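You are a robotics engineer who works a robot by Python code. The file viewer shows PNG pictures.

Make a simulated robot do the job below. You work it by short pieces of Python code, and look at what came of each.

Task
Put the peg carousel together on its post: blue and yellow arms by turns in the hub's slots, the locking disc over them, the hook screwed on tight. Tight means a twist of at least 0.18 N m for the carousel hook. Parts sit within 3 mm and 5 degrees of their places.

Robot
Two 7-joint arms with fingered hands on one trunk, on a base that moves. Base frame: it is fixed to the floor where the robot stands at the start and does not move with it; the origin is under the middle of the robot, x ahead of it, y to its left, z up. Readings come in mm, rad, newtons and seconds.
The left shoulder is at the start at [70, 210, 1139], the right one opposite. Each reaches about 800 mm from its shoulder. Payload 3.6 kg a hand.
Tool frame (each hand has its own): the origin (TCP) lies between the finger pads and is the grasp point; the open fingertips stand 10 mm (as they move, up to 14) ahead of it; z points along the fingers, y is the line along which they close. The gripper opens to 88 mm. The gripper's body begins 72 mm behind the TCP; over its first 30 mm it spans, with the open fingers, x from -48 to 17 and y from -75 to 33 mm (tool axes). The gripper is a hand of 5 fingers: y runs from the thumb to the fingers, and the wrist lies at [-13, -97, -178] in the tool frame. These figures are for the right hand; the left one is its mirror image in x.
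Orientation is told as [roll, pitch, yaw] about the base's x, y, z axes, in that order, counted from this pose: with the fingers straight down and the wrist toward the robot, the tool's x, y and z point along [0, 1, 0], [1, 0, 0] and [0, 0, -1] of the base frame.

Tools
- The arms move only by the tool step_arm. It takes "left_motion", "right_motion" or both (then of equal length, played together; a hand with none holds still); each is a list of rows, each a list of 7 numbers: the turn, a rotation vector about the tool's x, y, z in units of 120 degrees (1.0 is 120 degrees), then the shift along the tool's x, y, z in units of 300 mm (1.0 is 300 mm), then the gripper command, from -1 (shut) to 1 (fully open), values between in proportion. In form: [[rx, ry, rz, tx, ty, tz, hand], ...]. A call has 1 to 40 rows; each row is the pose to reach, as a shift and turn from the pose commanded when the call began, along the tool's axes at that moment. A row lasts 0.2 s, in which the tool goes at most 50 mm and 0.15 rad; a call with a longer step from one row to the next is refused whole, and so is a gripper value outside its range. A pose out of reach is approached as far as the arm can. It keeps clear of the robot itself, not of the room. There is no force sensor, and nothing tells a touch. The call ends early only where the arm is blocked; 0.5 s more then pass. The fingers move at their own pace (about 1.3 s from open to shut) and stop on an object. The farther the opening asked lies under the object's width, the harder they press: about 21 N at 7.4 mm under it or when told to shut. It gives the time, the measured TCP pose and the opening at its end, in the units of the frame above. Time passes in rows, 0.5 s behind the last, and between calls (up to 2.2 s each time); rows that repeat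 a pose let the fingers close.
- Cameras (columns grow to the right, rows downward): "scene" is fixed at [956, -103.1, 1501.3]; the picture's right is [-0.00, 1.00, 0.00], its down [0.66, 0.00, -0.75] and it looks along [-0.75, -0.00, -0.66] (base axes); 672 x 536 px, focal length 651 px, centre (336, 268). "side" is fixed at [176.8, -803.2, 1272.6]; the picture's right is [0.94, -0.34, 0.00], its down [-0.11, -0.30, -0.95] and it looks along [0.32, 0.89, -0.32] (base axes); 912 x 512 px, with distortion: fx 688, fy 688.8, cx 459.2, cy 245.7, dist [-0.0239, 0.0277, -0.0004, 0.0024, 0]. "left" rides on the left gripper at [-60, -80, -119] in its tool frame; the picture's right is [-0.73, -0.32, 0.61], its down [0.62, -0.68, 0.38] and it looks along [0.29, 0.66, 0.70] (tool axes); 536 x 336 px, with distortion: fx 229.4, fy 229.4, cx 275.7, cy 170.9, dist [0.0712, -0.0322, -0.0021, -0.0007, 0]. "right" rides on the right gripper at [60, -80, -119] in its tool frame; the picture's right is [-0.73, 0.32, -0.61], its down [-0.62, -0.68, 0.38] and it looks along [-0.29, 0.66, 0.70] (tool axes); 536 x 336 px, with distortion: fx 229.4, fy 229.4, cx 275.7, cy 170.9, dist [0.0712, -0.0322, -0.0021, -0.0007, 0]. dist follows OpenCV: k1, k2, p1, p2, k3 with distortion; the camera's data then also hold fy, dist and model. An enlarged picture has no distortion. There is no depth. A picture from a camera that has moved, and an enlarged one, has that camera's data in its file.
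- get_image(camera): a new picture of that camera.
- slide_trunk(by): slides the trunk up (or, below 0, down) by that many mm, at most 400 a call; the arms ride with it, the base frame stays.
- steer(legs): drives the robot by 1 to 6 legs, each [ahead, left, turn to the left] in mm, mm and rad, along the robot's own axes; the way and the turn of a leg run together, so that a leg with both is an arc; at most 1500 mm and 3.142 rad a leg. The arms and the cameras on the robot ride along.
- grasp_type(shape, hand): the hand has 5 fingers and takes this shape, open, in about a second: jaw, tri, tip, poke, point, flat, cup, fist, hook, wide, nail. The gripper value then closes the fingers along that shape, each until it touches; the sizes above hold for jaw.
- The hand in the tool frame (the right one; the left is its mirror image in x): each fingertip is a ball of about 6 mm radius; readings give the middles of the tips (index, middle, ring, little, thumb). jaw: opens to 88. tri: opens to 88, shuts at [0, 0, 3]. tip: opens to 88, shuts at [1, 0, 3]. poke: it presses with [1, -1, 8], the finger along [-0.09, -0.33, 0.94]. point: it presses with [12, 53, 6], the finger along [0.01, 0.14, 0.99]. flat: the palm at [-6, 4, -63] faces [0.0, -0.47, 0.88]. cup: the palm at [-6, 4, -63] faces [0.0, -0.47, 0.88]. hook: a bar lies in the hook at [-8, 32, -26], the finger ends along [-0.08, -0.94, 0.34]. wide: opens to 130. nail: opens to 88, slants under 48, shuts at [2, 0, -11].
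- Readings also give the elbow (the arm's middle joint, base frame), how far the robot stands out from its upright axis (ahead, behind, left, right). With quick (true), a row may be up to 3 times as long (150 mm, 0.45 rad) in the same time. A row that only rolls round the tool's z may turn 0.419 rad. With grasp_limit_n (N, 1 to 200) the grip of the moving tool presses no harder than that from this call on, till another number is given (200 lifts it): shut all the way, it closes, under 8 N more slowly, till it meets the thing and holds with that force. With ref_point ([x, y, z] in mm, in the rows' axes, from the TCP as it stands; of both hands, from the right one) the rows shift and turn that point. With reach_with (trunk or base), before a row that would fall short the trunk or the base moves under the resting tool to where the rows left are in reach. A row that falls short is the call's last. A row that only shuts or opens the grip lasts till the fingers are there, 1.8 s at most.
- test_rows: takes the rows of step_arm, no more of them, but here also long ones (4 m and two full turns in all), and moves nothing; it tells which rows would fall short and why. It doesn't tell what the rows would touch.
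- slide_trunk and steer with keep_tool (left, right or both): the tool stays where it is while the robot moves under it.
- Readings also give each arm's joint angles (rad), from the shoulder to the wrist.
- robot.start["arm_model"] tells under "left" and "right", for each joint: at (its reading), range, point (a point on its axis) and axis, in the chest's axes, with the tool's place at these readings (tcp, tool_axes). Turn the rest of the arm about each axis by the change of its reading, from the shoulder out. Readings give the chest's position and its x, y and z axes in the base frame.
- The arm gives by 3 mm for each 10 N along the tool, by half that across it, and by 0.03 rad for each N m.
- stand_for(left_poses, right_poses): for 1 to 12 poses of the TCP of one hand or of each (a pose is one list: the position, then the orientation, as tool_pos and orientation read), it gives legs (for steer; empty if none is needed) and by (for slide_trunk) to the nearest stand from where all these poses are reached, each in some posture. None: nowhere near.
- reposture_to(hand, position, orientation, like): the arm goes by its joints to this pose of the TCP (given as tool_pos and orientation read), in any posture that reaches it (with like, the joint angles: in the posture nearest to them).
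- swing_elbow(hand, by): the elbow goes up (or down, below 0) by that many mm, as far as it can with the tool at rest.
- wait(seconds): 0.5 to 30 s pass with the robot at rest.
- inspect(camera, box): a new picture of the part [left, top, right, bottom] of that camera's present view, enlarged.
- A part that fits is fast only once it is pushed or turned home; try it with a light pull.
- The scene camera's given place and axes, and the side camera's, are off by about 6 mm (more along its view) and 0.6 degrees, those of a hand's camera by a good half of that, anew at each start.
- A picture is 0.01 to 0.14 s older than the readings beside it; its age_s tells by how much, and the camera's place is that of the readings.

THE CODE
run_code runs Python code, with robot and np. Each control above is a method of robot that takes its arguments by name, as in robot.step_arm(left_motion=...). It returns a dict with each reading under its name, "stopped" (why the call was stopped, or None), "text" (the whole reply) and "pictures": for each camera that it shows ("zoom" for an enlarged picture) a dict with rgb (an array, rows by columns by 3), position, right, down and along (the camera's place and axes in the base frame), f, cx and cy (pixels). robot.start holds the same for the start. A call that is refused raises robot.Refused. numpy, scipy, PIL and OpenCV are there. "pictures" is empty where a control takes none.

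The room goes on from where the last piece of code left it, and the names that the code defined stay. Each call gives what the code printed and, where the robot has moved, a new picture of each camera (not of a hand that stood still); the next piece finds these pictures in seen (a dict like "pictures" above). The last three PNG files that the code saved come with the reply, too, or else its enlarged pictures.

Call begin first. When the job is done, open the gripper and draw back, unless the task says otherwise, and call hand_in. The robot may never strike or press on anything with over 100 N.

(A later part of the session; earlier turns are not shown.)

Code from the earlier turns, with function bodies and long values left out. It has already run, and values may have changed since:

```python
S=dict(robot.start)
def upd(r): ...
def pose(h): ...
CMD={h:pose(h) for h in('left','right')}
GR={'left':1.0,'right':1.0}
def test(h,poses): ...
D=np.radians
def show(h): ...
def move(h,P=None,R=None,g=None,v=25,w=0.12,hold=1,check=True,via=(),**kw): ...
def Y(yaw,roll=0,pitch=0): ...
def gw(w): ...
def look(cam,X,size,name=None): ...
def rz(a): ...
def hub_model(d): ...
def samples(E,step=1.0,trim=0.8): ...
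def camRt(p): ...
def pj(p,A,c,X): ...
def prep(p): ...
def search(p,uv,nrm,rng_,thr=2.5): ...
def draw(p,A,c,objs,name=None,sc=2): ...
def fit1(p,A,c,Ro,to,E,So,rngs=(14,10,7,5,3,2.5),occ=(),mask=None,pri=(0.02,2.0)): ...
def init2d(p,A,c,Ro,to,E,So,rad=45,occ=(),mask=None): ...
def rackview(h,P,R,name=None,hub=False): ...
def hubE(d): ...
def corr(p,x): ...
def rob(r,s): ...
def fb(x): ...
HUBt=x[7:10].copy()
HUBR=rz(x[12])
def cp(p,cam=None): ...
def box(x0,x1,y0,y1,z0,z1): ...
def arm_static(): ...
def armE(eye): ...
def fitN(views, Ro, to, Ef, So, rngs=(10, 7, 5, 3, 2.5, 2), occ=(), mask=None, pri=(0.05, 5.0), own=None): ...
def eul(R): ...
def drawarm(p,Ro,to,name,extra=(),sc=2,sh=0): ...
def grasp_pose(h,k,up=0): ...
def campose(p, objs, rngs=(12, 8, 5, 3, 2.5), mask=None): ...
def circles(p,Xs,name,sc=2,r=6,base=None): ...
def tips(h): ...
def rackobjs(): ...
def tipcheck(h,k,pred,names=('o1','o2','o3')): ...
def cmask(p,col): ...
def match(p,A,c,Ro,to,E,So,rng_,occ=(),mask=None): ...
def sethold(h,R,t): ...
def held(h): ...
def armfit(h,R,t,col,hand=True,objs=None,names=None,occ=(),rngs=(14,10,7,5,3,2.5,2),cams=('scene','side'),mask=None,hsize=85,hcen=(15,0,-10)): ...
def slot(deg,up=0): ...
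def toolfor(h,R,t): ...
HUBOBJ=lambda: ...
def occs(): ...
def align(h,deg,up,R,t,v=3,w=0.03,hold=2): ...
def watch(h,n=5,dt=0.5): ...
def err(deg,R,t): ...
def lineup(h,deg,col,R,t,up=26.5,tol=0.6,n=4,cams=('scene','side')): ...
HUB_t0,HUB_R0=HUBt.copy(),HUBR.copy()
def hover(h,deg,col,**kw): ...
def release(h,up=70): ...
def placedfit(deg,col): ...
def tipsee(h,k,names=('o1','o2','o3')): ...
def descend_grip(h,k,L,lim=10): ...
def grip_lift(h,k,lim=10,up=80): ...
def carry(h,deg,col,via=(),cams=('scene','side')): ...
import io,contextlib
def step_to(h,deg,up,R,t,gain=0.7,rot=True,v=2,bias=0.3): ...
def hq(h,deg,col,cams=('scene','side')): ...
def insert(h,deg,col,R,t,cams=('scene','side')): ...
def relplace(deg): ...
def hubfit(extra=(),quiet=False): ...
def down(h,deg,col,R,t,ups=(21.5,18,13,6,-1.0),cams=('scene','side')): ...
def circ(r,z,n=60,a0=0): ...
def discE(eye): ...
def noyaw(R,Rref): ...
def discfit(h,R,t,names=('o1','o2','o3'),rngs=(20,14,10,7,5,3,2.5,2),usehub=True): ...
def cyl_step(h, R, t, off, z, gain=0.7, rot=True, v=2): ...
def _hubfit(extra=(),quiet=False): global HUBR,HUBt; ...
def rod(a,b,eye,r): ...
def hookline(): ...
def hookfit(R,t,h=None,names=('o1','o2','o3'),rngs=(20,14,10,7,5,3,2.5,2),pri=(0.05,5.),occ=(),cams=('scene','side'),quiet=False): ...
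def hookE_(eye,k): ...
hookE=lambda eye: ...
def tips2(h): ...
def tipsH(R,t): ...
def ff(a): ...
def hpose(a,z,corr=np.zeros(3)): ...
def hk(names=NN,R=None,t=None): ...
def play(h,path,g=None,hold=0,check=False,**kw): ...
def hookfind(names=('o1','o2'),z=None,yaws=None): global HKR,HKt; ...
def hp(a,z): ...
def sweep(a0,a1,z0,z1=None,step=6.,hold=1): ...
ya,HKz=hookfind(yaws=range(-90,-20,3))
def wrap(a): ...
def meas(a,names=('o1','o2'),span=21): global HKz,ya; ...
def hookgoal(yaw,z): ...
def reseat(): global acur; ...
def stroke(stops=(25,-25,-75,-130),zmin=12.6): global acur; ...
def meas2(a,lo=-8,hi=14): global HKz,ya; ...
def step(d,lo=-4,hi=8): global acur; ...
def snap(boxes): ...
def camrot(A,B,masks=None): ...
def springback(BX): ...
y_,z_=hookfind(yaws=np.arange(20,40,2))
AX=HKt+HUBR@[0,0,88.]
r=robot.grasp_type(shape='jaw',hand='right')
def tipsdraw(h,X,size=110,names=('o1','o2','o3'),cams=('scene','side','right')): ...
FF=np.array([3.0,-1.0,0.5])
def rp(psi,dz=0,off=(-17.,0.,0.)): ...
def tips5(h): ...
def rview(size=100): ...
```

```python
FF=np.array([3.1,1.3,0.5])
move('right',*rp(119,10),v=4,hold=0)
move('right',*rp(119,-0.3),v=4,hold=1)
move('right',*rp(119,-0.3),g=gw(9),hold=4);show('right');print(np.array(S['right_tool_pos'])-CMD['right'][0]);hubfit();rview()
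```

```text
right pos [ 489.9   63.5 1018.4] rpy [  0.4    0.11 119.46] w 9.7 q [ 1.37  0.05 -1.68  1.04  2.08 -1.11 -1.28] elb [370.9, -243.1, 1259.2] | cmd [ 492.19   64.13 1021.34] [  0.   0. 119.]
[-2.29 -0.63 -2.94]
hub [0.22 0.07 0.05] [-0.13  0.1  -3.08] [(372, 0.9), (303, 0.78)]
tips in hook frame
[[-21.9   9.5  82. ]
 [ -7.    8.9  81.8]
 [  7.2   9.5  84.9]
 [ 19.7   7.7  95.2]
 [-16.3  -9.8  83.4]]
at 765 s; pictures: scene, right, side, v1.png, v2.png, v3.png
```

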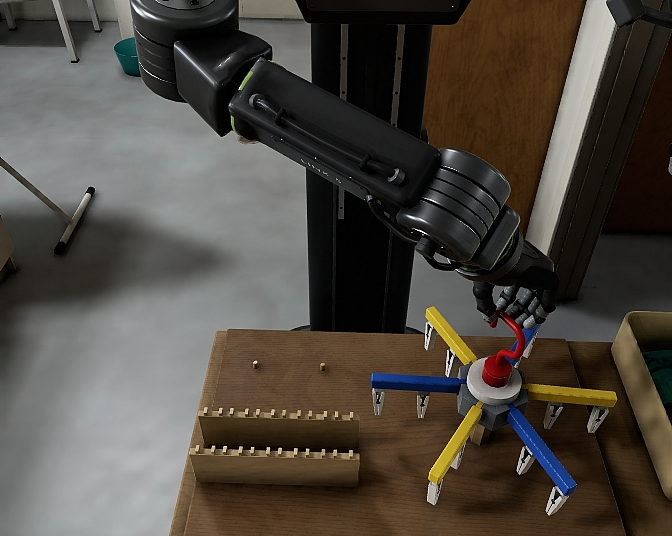

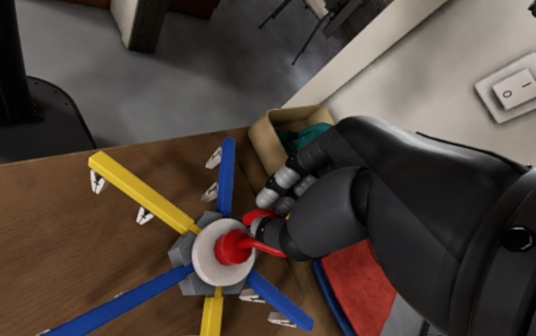

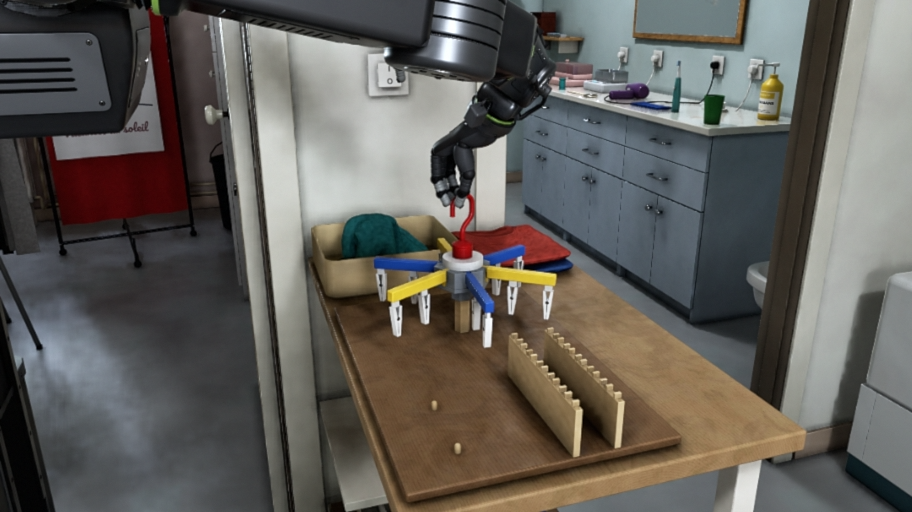

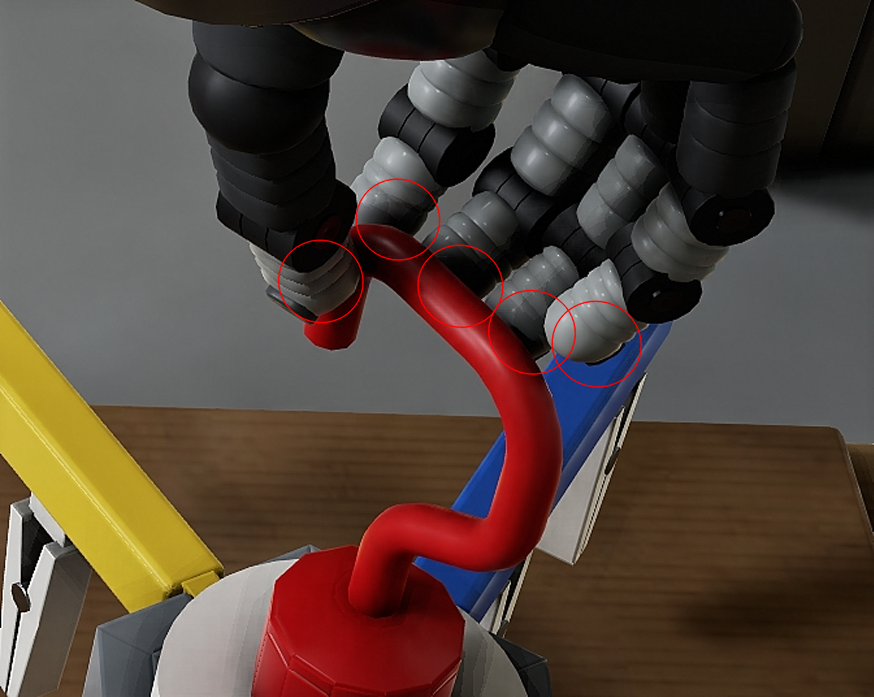

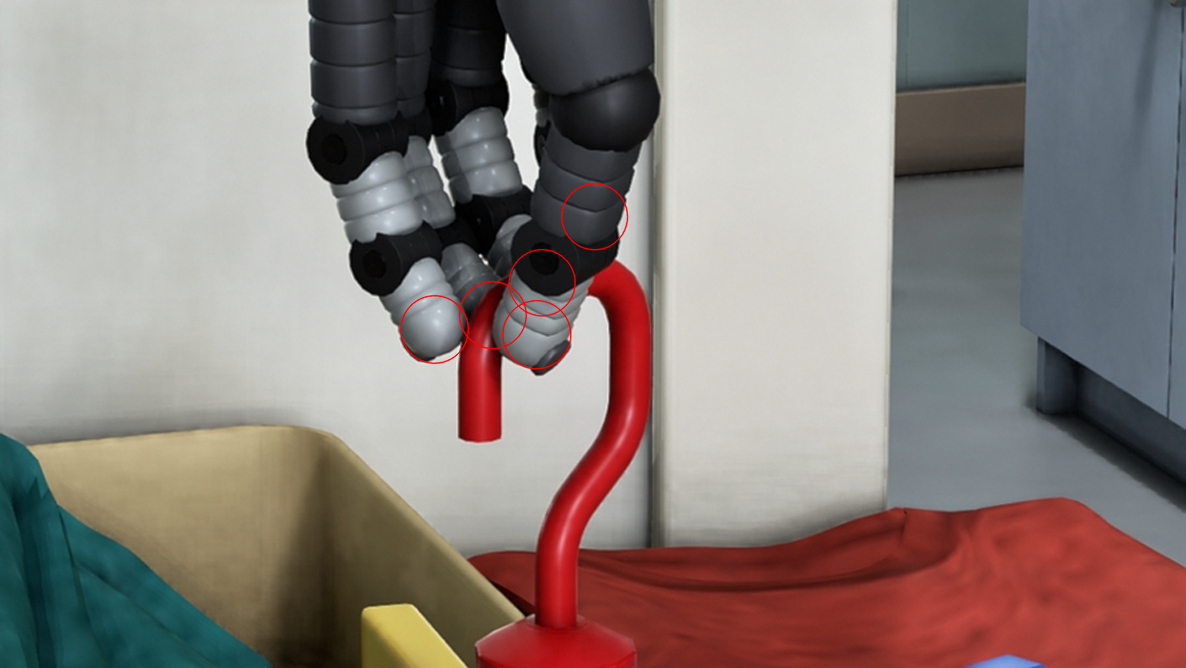

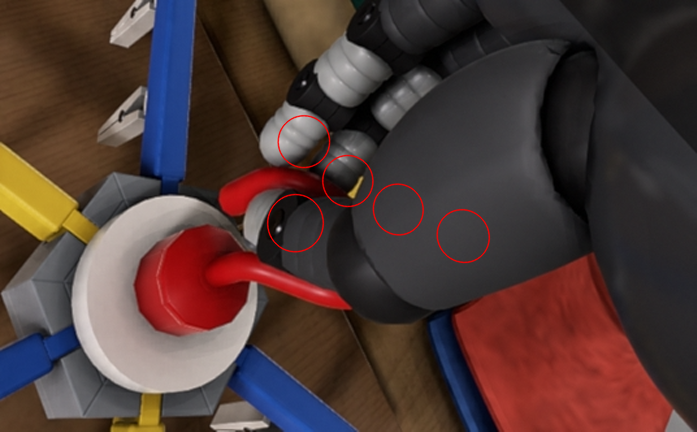

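```python
DZ=1.0;psi=119.
def rmeas():
    global ya,HKz
    hubfit(quiet=True);b=io.StringIO()
    with contextlib.redirect_stdout(b): y2,z=hookfind(yaws=np.arange(ya-8,ya+3,2))
    ya,HKz=y2,z;hb=eul(HUBR@HUB_R0.T);T=S['right_fingertips']
    print('psi %.0f (%s) hook %.1f rel hub %.1f lag %.1f z %.2f hub'%(psi,np.degrees(S['right_orientation']).round(2),ya,ya-hb[2],ya+90-psi,HKz),hb,(HUBt-HUB_t0).round(1),'| tips',T[0],T[1],T[2],T[3],T[4],b.getvalue().split(']')[-2][-28:])
    return ya+90-psi,hb
def rstep(d):
    global psi
    n=int(np.ceil(abs(d)/2));r=play('right',[rp(psi+d*k/n,DZ) for k in range(1,n+1)],hold=2,check=True);assert r is not None and not r['stopped'];psi+=d
    return rmeas()
move('right',*rp(psi,DZ),v=3,hold=1);rmeas()
for k in range(5):
    lag,hb=rstep(-4)
    if np.abs(hb[:2]).max()>2 or lag>20 or HUBt[2]-HUB_t0[2]>1: break
rview()
```

```text
psi 119 ([  0.4    0.11 119.46]) hook 29.0 rel hub 32.0 lag -0.0 z 11.88 hub [-0.05  0.05 -3.04] [0.2 0.  0.1] | tips [5.5, 9.6, 3.2] [-9.4, 8.8, 3.4] [-22.5, 9.0, -0.3] [-35.7, 5.6, -9.7] [0.2, -9.8, 1.8]  [(149, 0.72), (125, 0.61)
psi 115 ([  0.52   0.23 115.45]) hook 29.0 rel hub 32.0 lag 4.0 z 11.88 hub [ 0.05  0.02 -2.91] [ 0.2 -0.1  0.1] | tips [5.2, 9.6, 3.7] [-9.4, 8.8, 3.4] [-23.1, 10.9, 0.0] [-35.1, 13.1, -10.8] [0.4, -11.3, 1.8]  [(152, 0.74), (122, 0.58)
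psi 111 ([  0.11   0.29 111.33]) hook 29.1 rel hub 32.0 lag 8.1 z 11.88 hub [-0.03  0.04 -2.94] [0.2 0.  0. ] | tips [5.2, 9.6, 3.7] [-9.4, 8.8, 3.4] [-23.1, 10.9, 0.0] [-35.1, 13.1, -10.8] [0.4, -11.3, 1.8]  [(154, 0.73), (120, 0.6)
psi 107 ([  0.23   0.46 107.31]) hook 29.0 rel hub 32.0 lag 12.0 z 11.88 hub [-0.16 -0.02 -3.06] [0.1 0.1 0.1] | tips [5.2, 9.6, 3.7] [-9.4, 8.8, 3.4] [-23.1, 10.9, 0.0] [-35.1, 13.1, -10.8] [-0.3, -12.0, 1.9]  [(156, 0.73), (136, 0.67)
psi 103 ([  0.46   0.52 103.25]) hook 29.3 rel hub 32.2 lag 16.3 z 11.87 hub [-0.32 -0.33 -2.9 ] [-0.1  0.2  0.1] | tips [5.2, 9.6, 3.7] [-9.4, 8.8, 3.4] [-23.1, 10.9, 0.0] [-35.1, 13.1, -10.8] [0.2, -12.4, 3.7]  [(159, 0.73), (153, 0.67)
psi 99 ([ 0.4   0.11 99.29]) hook 28.6 rel hub 31.8 lag 19.6 z 11.88 hub [-0.26 -0.21 -3.21] [-0.   0.2  0. ] | tips [5.2, 9.6, 3.7] [-9.4, 8.8, 3.4] [-23.3, 11.9, 1.2] [-35.1, 13.1, -10.8] [0.2, -12.4, 3.7]  [(163, 0.8), (132, 0.61)
tips in hook frame
[[-19.6  14.8  84.7]
 [ -6.1   9.2  84.8]
 [  8.1   7.5  86.9]
 [ 19.7   4.6  98.8]
 [-22.2  -7.6  84.6]]
at 772 s; pictures: scene, right, side, v1.png, v2.png, v3.png
```

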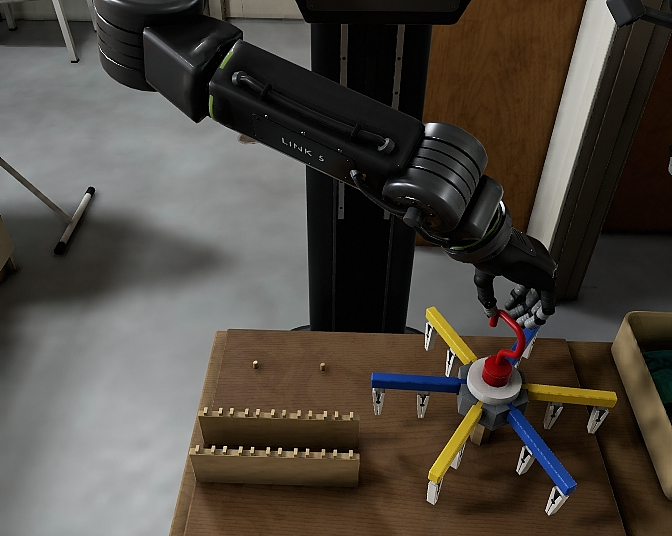

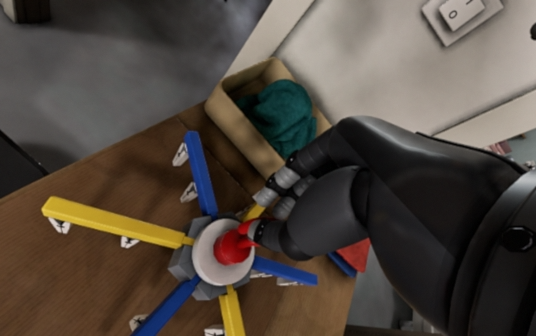

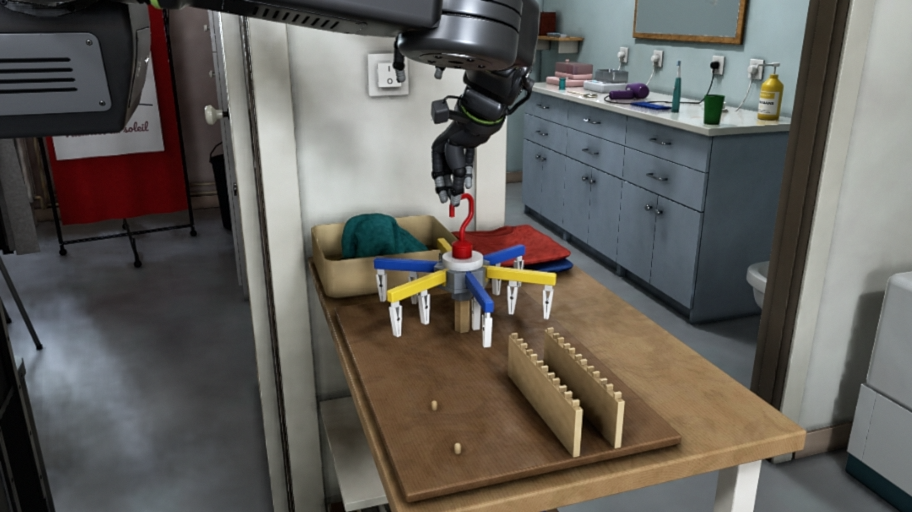

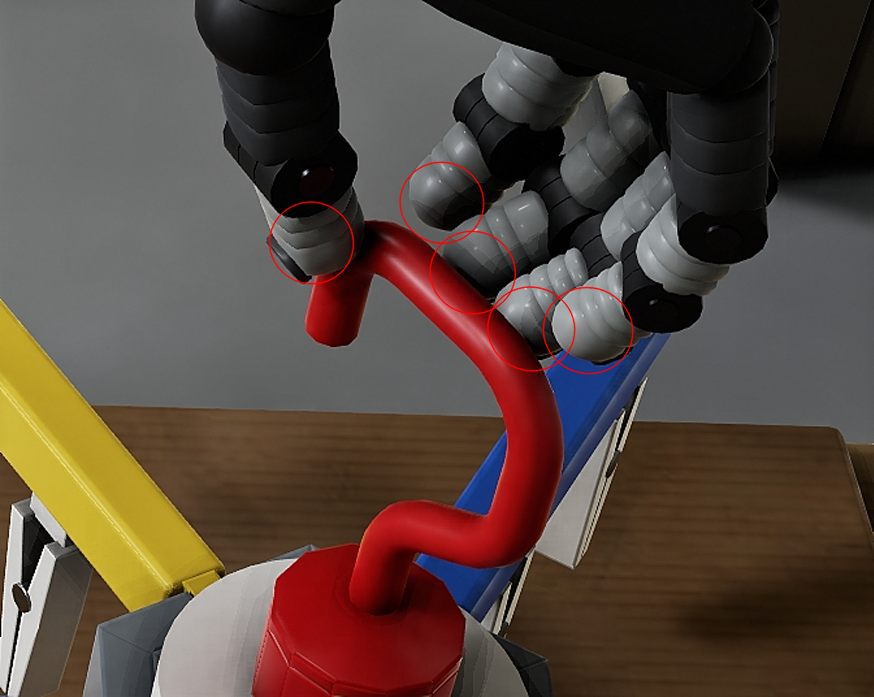

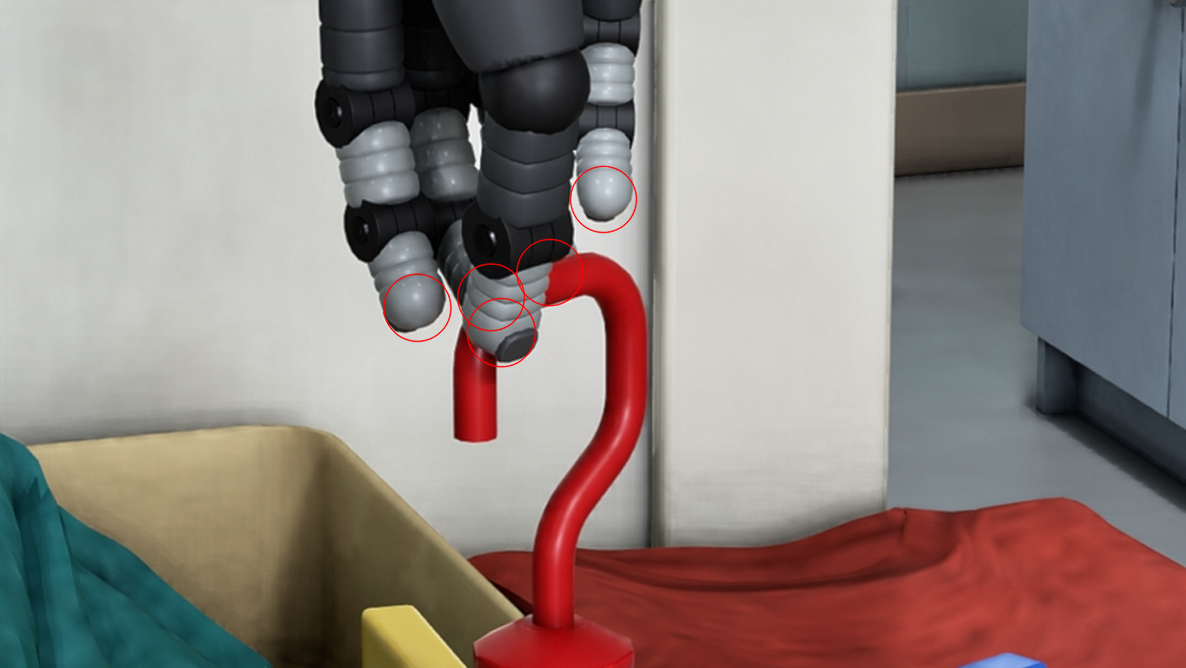

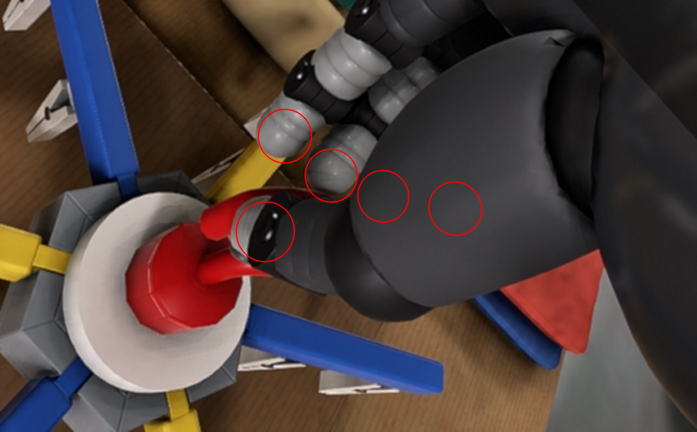

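```python
rstep(7)
OFF=(-14.7,-0.1,0.)
def rp(psi,dz=0):
    R=Y(psi);return AX+FF+[0,0,dz]-R@np.array(OFF),R
DZ=0.5
move('right',*rp(psi,DZ),v=2,hold=1);rmeas()
for k in range(5):
    lag,hb=rstep(-4)
    if np.abs(hb[:2]).max()>2 or lag>28 or HUBt[2]-HUB_t0[2]>1: break
rview()
```

```text
psi 106 ([  0.34   0.29 106.28]) hook 29.0 rel hub 32.0 lag 13.0 z 11.86 hub [-0.39 -0.16 -3.  ] [0.  0.3 0.1] | tips [5.2, 9.6, 3.7] [-9.4, 8.8, 3.4] [-23.1, 10.7, 0.1] [-35.1, 13.1, -10.8] [1.0, -9.9, 1.4]  [(159, 0.74), (140, 0.69)
psi 106 ([  0.23   0.29 106.4 ]) hook 29.2 rel hub 32.0 lag 13.2 z 11.87 hub [-0.53  0.13 -2.81] [0.2 0.4 0.1] | tips [5.2, 9.6, 3.7] [-9.4, 8.8, 3.4] [-22.8, 9.7, 0.4] [-35.1, 13.1, -10.8] [-0.1, -11.2, 1.9]  [(153, 0.72), (126, 0.63)
psi 102 ([  0.23   0.34 102.39]) hook 29.6 rel hub 32.2 lag 17.6 z 11.84 hub [-0.61  0.35 -2.59] [0.4 0.4 0.1] | tips [5.2, 9.6, 3.7] [-9.4, 8.8, 3.4] [-23.3, 11.6, -0.2] [-35.1, 13.1, -10.8] [0.1, -11.6, 1.5]  [(152, 0.76), (142, 0.73)
psi 98 ([ 0.23  0.17 98.61]) hook 29.9 rel hub 32.3 lag 21.9 z 11.83 hub [-0.69  0.46 -2.43] [0.5 0.5 0.1] | tips [5.2, 9.6, 3.7] [-9.4, 8.8, 3.4] [-23.4, 11.1, 0.6] [-35.1, 13.1, -10.8] [-0.9, -11.8, 2.6]  [(154, 0.69), (148, 0.69)
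psi 94 ([ 0.34  0.29 94.6 ]) hook 29.3 rel hub 32.2 lag 25.3 z 11.80 hub [-0.35  0.44 -2.86] [0.5 0.2 0.1] | tips [5.2, 9.6, 3.7] [-9.4, 8.8, 3.4] [-22.2, 11.7, 1.4] [-35.1, 13.1, -10.8] [-0.9, -11.8, 2.6]  [(159, 0.67), (147, 0.68)
psi 90 ([ 0.11  0.46 90.58]) hook 28.4 rel hub 31.7 lag 28.4 z 11.84 hub [-0.27  0.24 -3.27] [0.3 0.2 0.1] | tips [5.2, 9.6, 3.7] [-9.4, 8.8, 3.4] [-23.5, 11.7, 0.4] [-35.1, 13.1, -10.8] [0.2, -12.1, 3.1]  [(160, 0.8), (160, 0.69)
tips in hook frame
[[-16.8  18.2  86.7]
 [ -4.3  10.7  87. ]
 [  9.5   6.7  90. ]
 [ 20.4   2.6 101.2]
 [-22.5  -3.3  87.4]]
at 778 s; pictures: scene, right, side, v1.png, v2.png, v3.png
```

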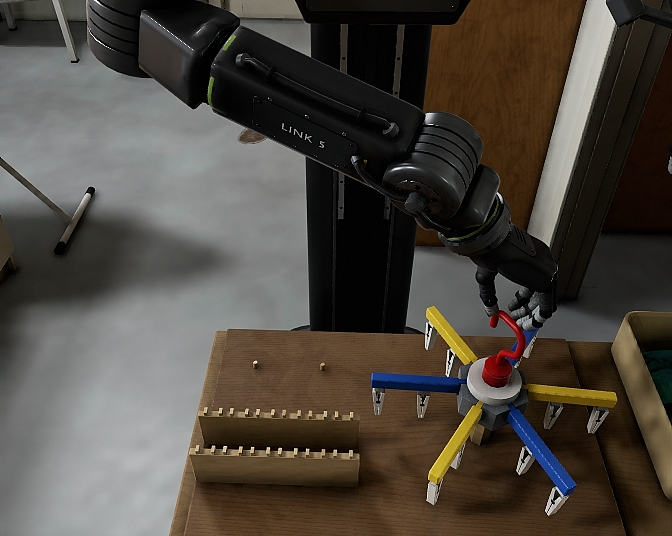

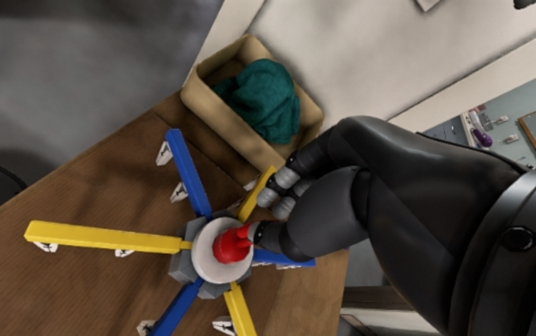

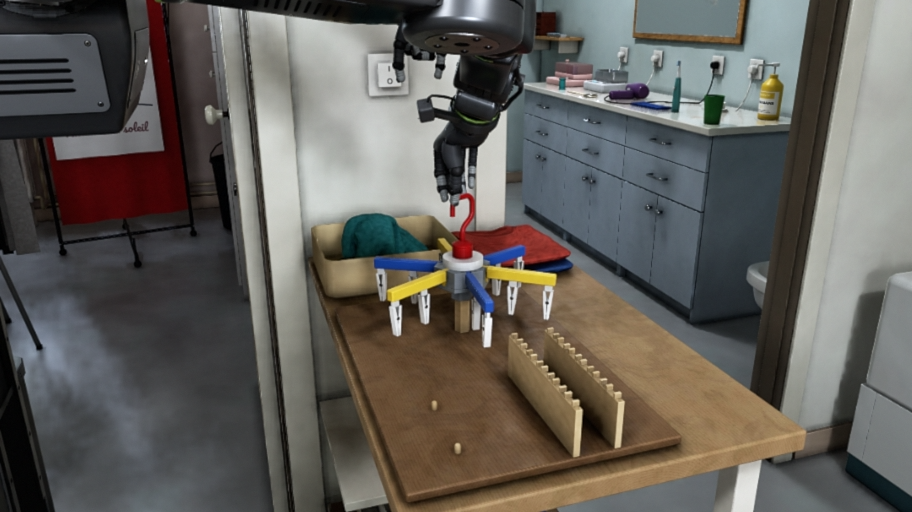

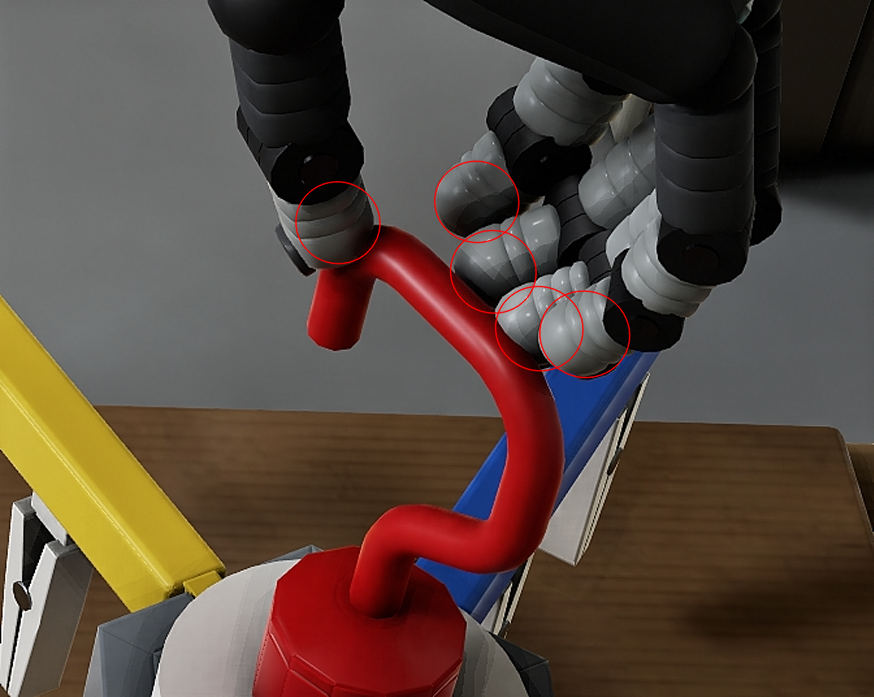

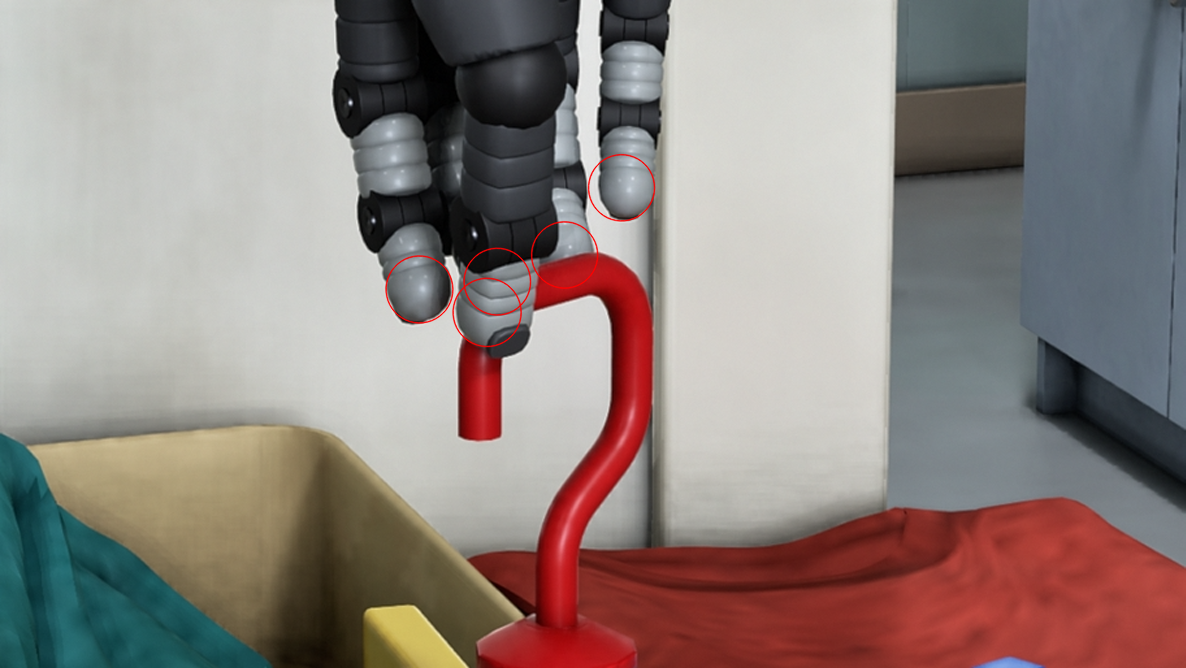

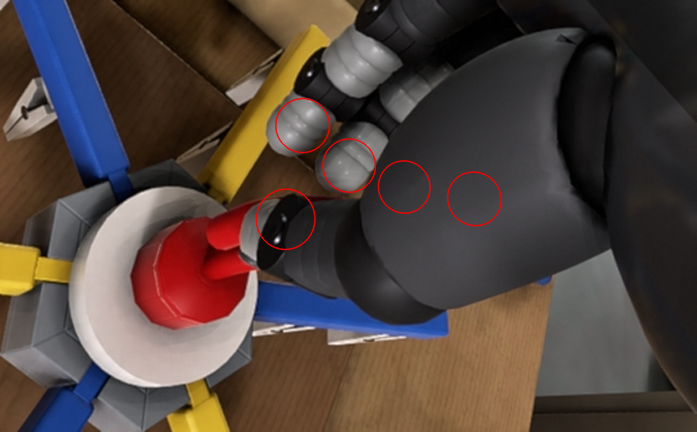

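```python
def snap(boxes,cam='right'):
    return [robot.inspect(camera=cam,box=b)['pictures']['zoom'] for b in boxes]
def rspring(BX,w=40):
    play('right',[CMD['right']]*2,hold=1);B=snap(BX);T0=np.array(S['right_fingertips']);p0=np.array(S['right_tool_pos']);o0=np.array(S['right_orientation'])
    play('right',[CMD['right']]*2,g=gw(w),hold=4);C=snap(BX)
    w,n,e=camrot(B,C);print('spring-back mrad',w,n,round(e,2),'-> twist %.3f N m'%(-w[2]/30),'| readings',(np.array(S['right_orientation'])-o0)*1000,np.array(S['right_tool_pos'])-p0);return w
rspring([[0,0,160,100],[160,0,300,70],[440,90,535,150]],30)
print(np.array(S['right_tool_pos'])-CMD['right'][0])
rstep(18);print(np.array(S['right_tool_pos'])-CMD['right'][0])
from scipy.spatial.transform import Rotation as Rot
TILT=8.
def rp(psi,dz=0):
    # dz: height of the thumb tip over z=70 in the hook frame
    R0=Y(psi);R=R0@Rot.from_rotvec([0,D(TILT),0]).as_matrix()
    axis_pt=AX+[0,0,70-88+dz]
    return axis_pt+FF-R0@np.array([OFF[0],OFF[1],0])-R@np.array([0,0,2.5]),R
OFF=(-13.6,0.3);P,R=rp(108)
for t in ([0,-18,2.5],[-23,17,0],[-36,19,-10.5],[-9,17,3.3]): print((noyaw(HUBR,rz(D(ya))).T@(P-FF+R@np.array(t)-HKt)).round(1))
print(test('right',[rp(108,18),rp(108,0),rp(80,0),rp(50,0),rp(50,60)]))
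```

```text
spring-back mrad [-2.44 -0.75 -5.89] 114 0.81 -> twist 0.196 N m | readings [ 3.  2. -7.] [ 2.1  0.7 -3.8]
[-3.76 -1.68 -2.14]
psi 108 ([  0.4    0.17 107.95]) hook 28.7 rel hub 31.7 lag 10.7 z 11.91 hub [-0.   -0.03 -2.94] [0.1 0.  0.1] | tips [4.5, 21.6, 4.1] [-8.8, 20.7, 2.9] [-22.9, 21.4, -0.6] [-35.1, 23.8, -10.8] [0.1, -22.1, 1.9]  [(162, 0.81), (122, 0.52)
[-4.95 -1.83 -2.04]
[-16.8 -15.5  70. ]
[12.4 14.6 69.2]
[26.9 13.8 77.8]
[-1.7 17.2 67.9]
every row is in reach
right fingertips at the last pose, as now bent (base frame): [[502.0, 100.0, 1061.0], [513.0, 91.0, 1060.0], [524.0, 82.0, 1061.0], [536.0, 74.0, 1069.0], [479.0, 63.0, 1062.0]]
at 784 s; pictures: scene, right, side, o1.png, o2.png
```

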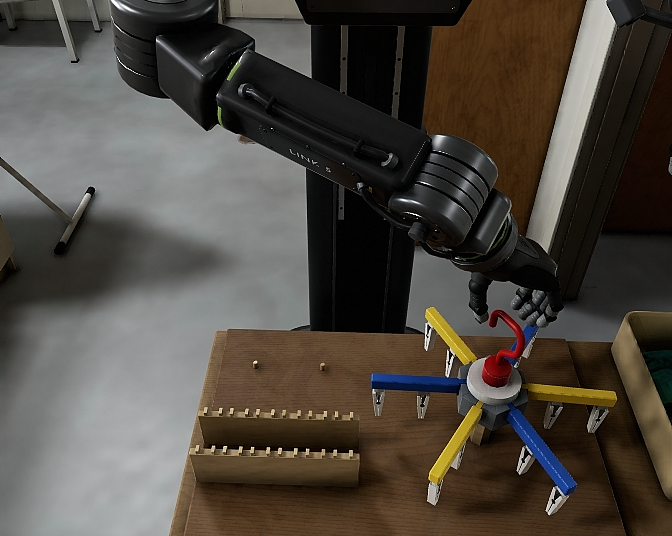

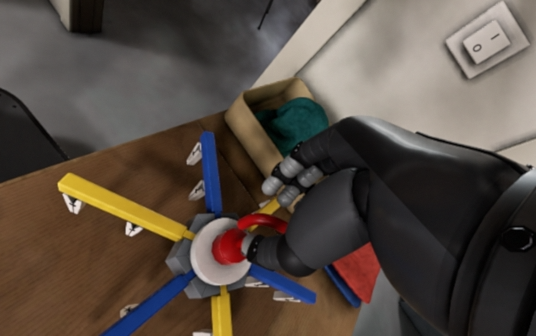

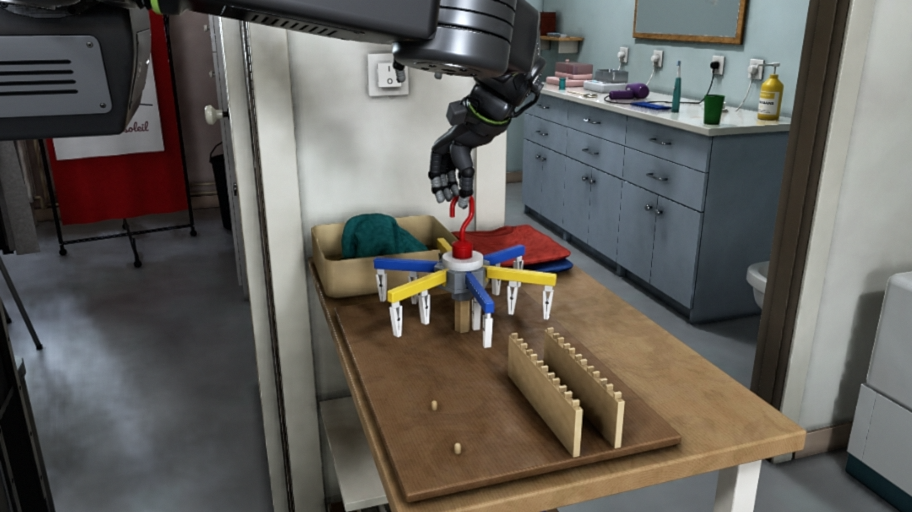

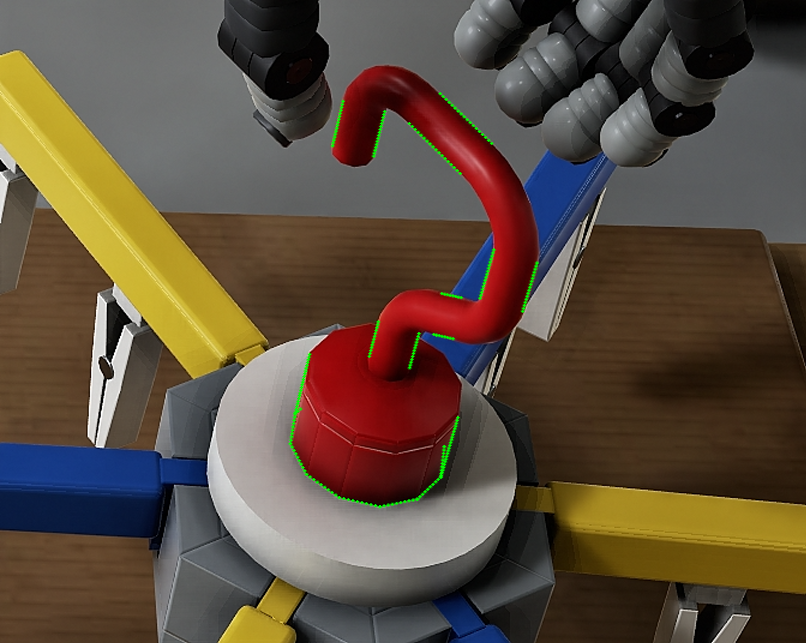

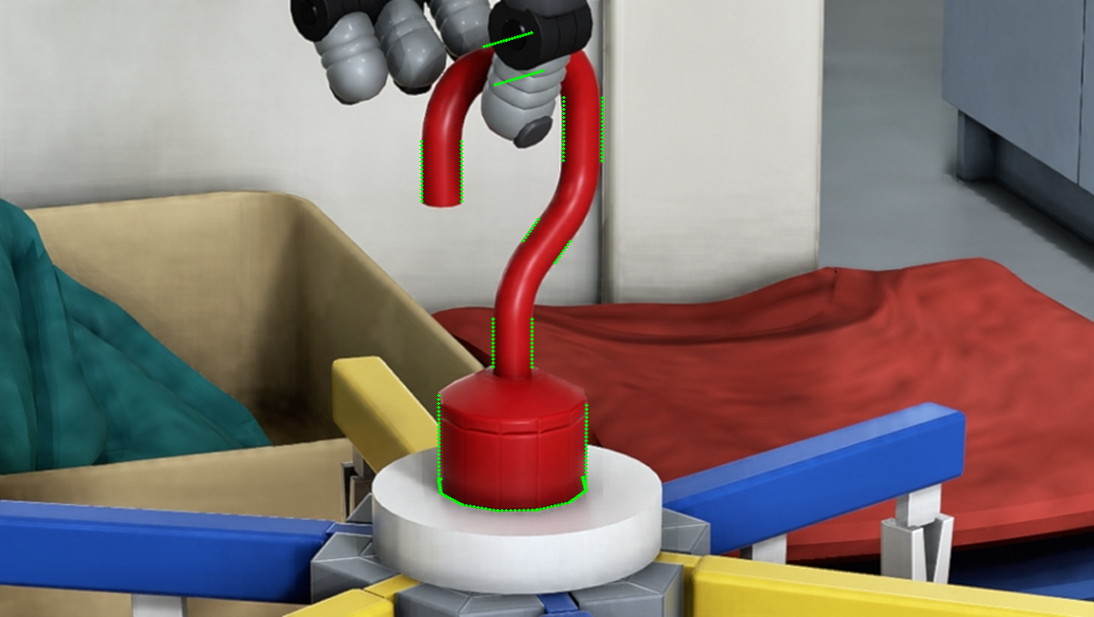

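```python
FF=np.array([3.7,1.8,1.5]);OFF=(-13.6,0.6);DZ=0.
move('right',*rp(108,14),v=4,w=0.04,hold=0)
move('right',*rp(108,0),v=4,hold=1)
move('right',*rp(108,0),g=gw(21.5),hold=3);psi=108.
rmeas();print(np.array(S['right_tool_pos'])-CMD['right'][0])
rstep(-10);print(np.array(S['right_tool_pos'])-CMD['right'][0]);rstep(-6);print(np.array(S['right_tool_pos'])-CMD['right'][0])
rview()
```

```text
psi 108 ([  8.48   0.52 108.12]) hook 28.7 rel hub 31.6 lag 10.7 z 11.91 hub [-0.01 -0.03 -2.94] [ 0.1 -0.   0.1] | tips [4.6, 17.3, 2.9] [-9.2, 16.1, 3.1] [-22.8, 17.5, 0.3] [-36.2, 18.3, -10.9] [-0.8, -17.6, 3.1]  [(157, 0.77), (121, 0.54)
[-3.84 -0.71 -2.21]
psi 98 ([ 8.31  0.46 98.32]) hook 28.8 rel hub 31.7 lag 20.8 z 11.93 hub [-0.01 -0.04 -2.94] [ 0.1 -0.   0.1] | tips [4.6, 17.3, 2.9] [-9.2, 16.1, 3.1] [-22.8, 17.5, 0.3] [-36.2, 18.3, -10.9] [0.2, -17.6, 2.4]  [(158, 0.76), (116, 0.52)
[-4.22 -0.24 -2.21]
psi 92 ([ 8.02  0.34 92.59]) hook 29.0 rel hub 32.0 lag 27.0 z 11.94 hub [-0.02 -0.04 -2.94] [ 0.1 -0.   0.1] | tips [4.6, 17.3, 2.9] [-9.2, 16.1, 3.1] [-22.8, 17.5, 0.3] [-36.2, 18.3, -10.9] [0.2, -17.6, 2.4]  [(158, 0.76), (111, 0.53)
[-3.64 -1.01 -2.21]
tips in hook frame
[[ -8.5  23.8  69.4]
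 [  3.2  16.6  67.3]
 [ 16.2  11.7  68.1]
 [ 29.9   5.9  77.3]
 [-20.   -9.5  69.5]]
at 790 s; pictures: scene, right, side, v1.png, v2.png, v3.png
```

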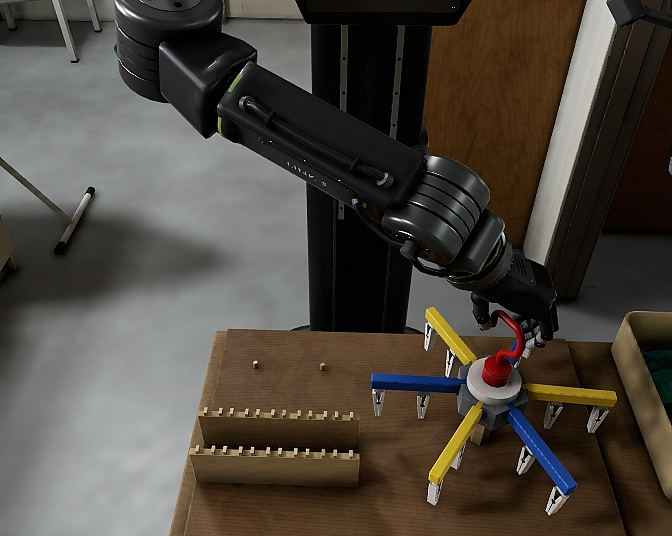

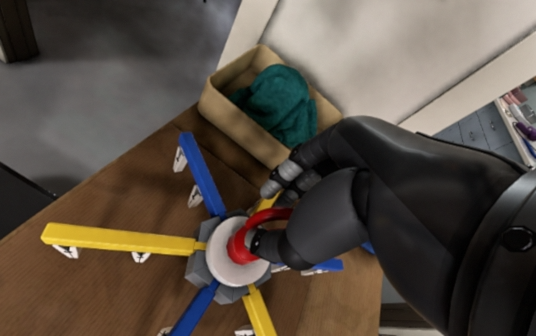

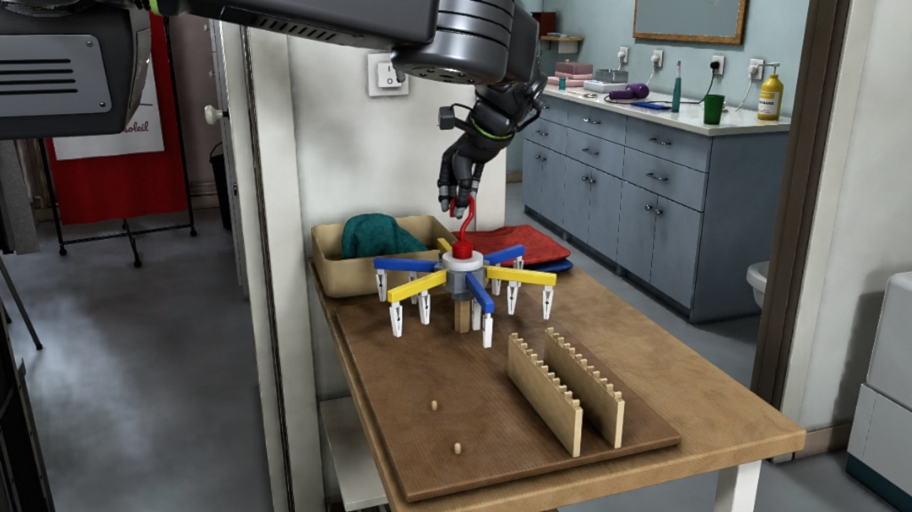

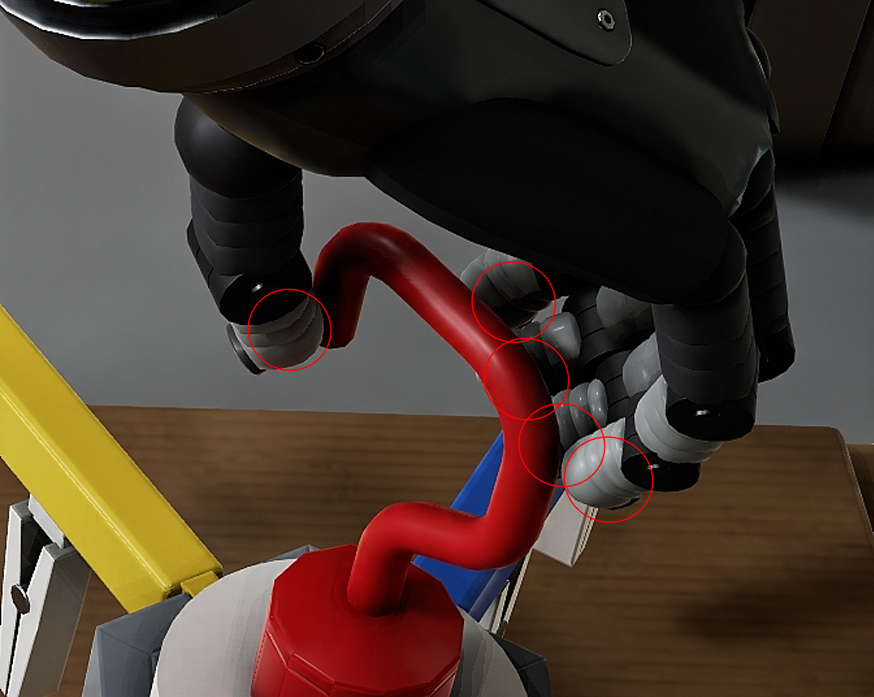

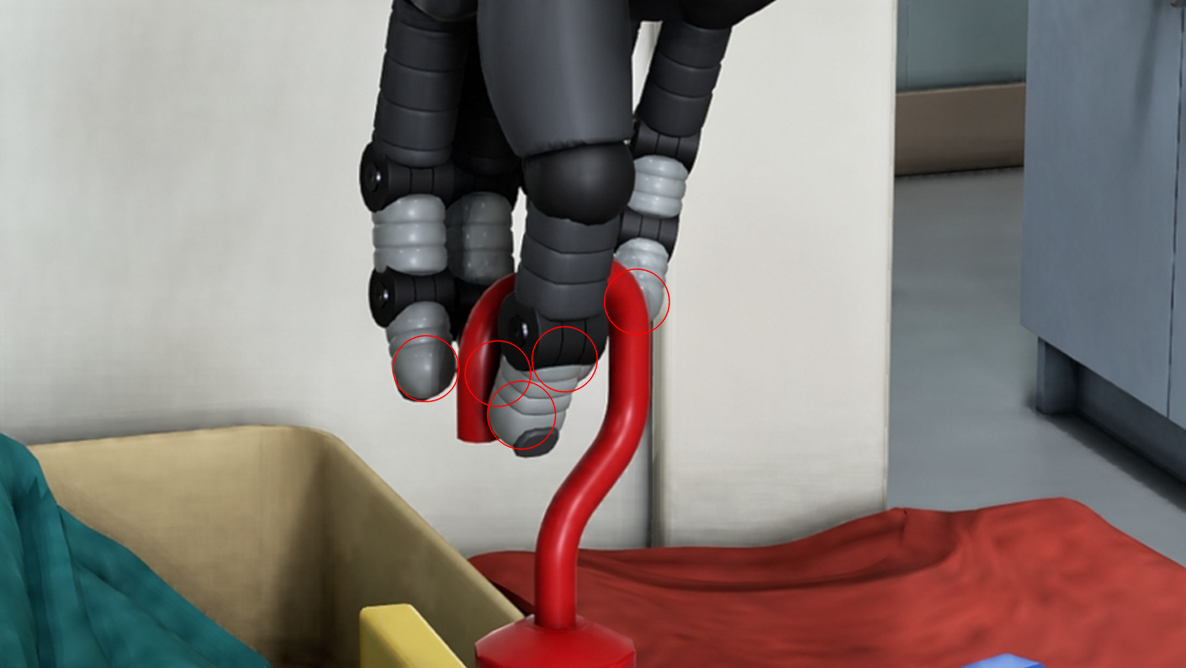

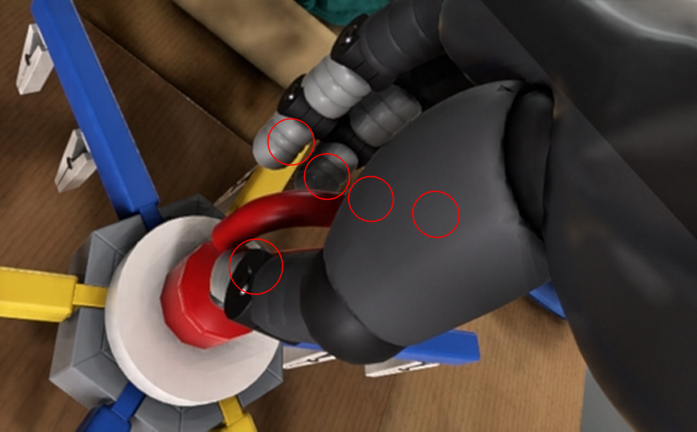

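```python
for k in range(7):
    lag,hb=rstep(-3.5)
    if np.abs(hb[:2]).max()>1.8 or lag>44 or HUBt[2]-HUB_t0[2]>1: break
rview()
```

```text
psi 88 ([ 8.14  0.46 88.64]) hook 28.9 rel hub 31.9 lag 30.4 z 11.90 hub [ 0.02 -0.22 -3.01] [-0.   0.   0.1] | tips [4.6, 17.3, 2.9] [-9.2, 16.1, 3.1] [-22.8, 17.5, 0.3] [-36.2, 18.3, -10.9] [-0.7, -17.8, 3.0]  [(148, 0.72), (126, 0.58)
psi 85 ([ 8.25  0.57 85.26]) hook 28.7 rel hub 31.9 lag 33.7 z 11.90 hub [-0.1  -0.29 -3.15] [-0.1  0.1  0.1] | tips [4.6, 17.3, 2.9] [-9.2, 16.1, 3.1] [-22.9, 17.9, -0.2] [-36.2, 18.3, -10.9] [-0.7, -17.8, 3.0]  [(145, 0.69), (112, 0.51)
psi 82 ([ 8.02  0.23 81.88]) hook 28.0 rel hub 31.6 lag 36.5 z 11.94 hub [-0.11 -0.15 -3.56] [0.  0.1 0. ] | tips [5.2, 15.7, 2.8] [-8.9, 16.3, 1.4] [-22.5, 15.4, 0.8] [-36.2, 18.3, -10.9] [-1.2, -19.5, 1.5]  [(146, 0.74), (128, 0.59)
psi 78 ([ 8.31  0.29 78.72]) hook 27.9 rel hub 31.5 lag 39.9 z 11.88 hub [-0.18  0.03 -3.58] [0.2 0.1 0.1] | tips [5.0, 13.1, 1.6] [-9.4, 15.2, 2.7] [-22.5, 15.4, 0.8] [-36.4, 21.4, -10.2] [-3.0, -18.2, 3.4]  [(140, 0.7), (133, 0.6)
psi 74 ([ 8.48  0.57 75.23]) hook 27.7 rel hub 31.3 lag 43.2 z 11.88 hub [-0.07  0.16 -3.56] [0.3 0.  0.1] | tips [5.4, 14.8, 3.4] [-9.4, 15.2, 2.7] [-22.5, 16.0, 1.3] [-36.4, 21.4, -10.2] [-3.1, -19.9, 3.3]  [(144, 0.72), (132, 0.53)
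psi 71 ([ 8.14  0.4  71.62]) hook 26.5 rel hub 30.0 lag 45.5 z 11.86 hub [-0.02  0.2  -3.55] [0.3 0.  0.1] | tips [5.4, 16.8, 2.9] [-8.6, 15.8, 2.9] [-22.1, 15.4, 1.4] [-36.4, 21.4, -10.2] [-3.1, -22.0, 1.8]  [(138, 0.7), (141, 0.57)
tips in hook frame
[[ -3.3  25.8  70.3]
 [  5.8  15.3  68.4]
 [ 15.1   5.5  68. ]
 [ 30.6  -1.3  77.5]
 [-24.6  -7.7  70.4]]
at 797 s; pictures: scene, right, side, v1.png, v2.png, v3.png
```

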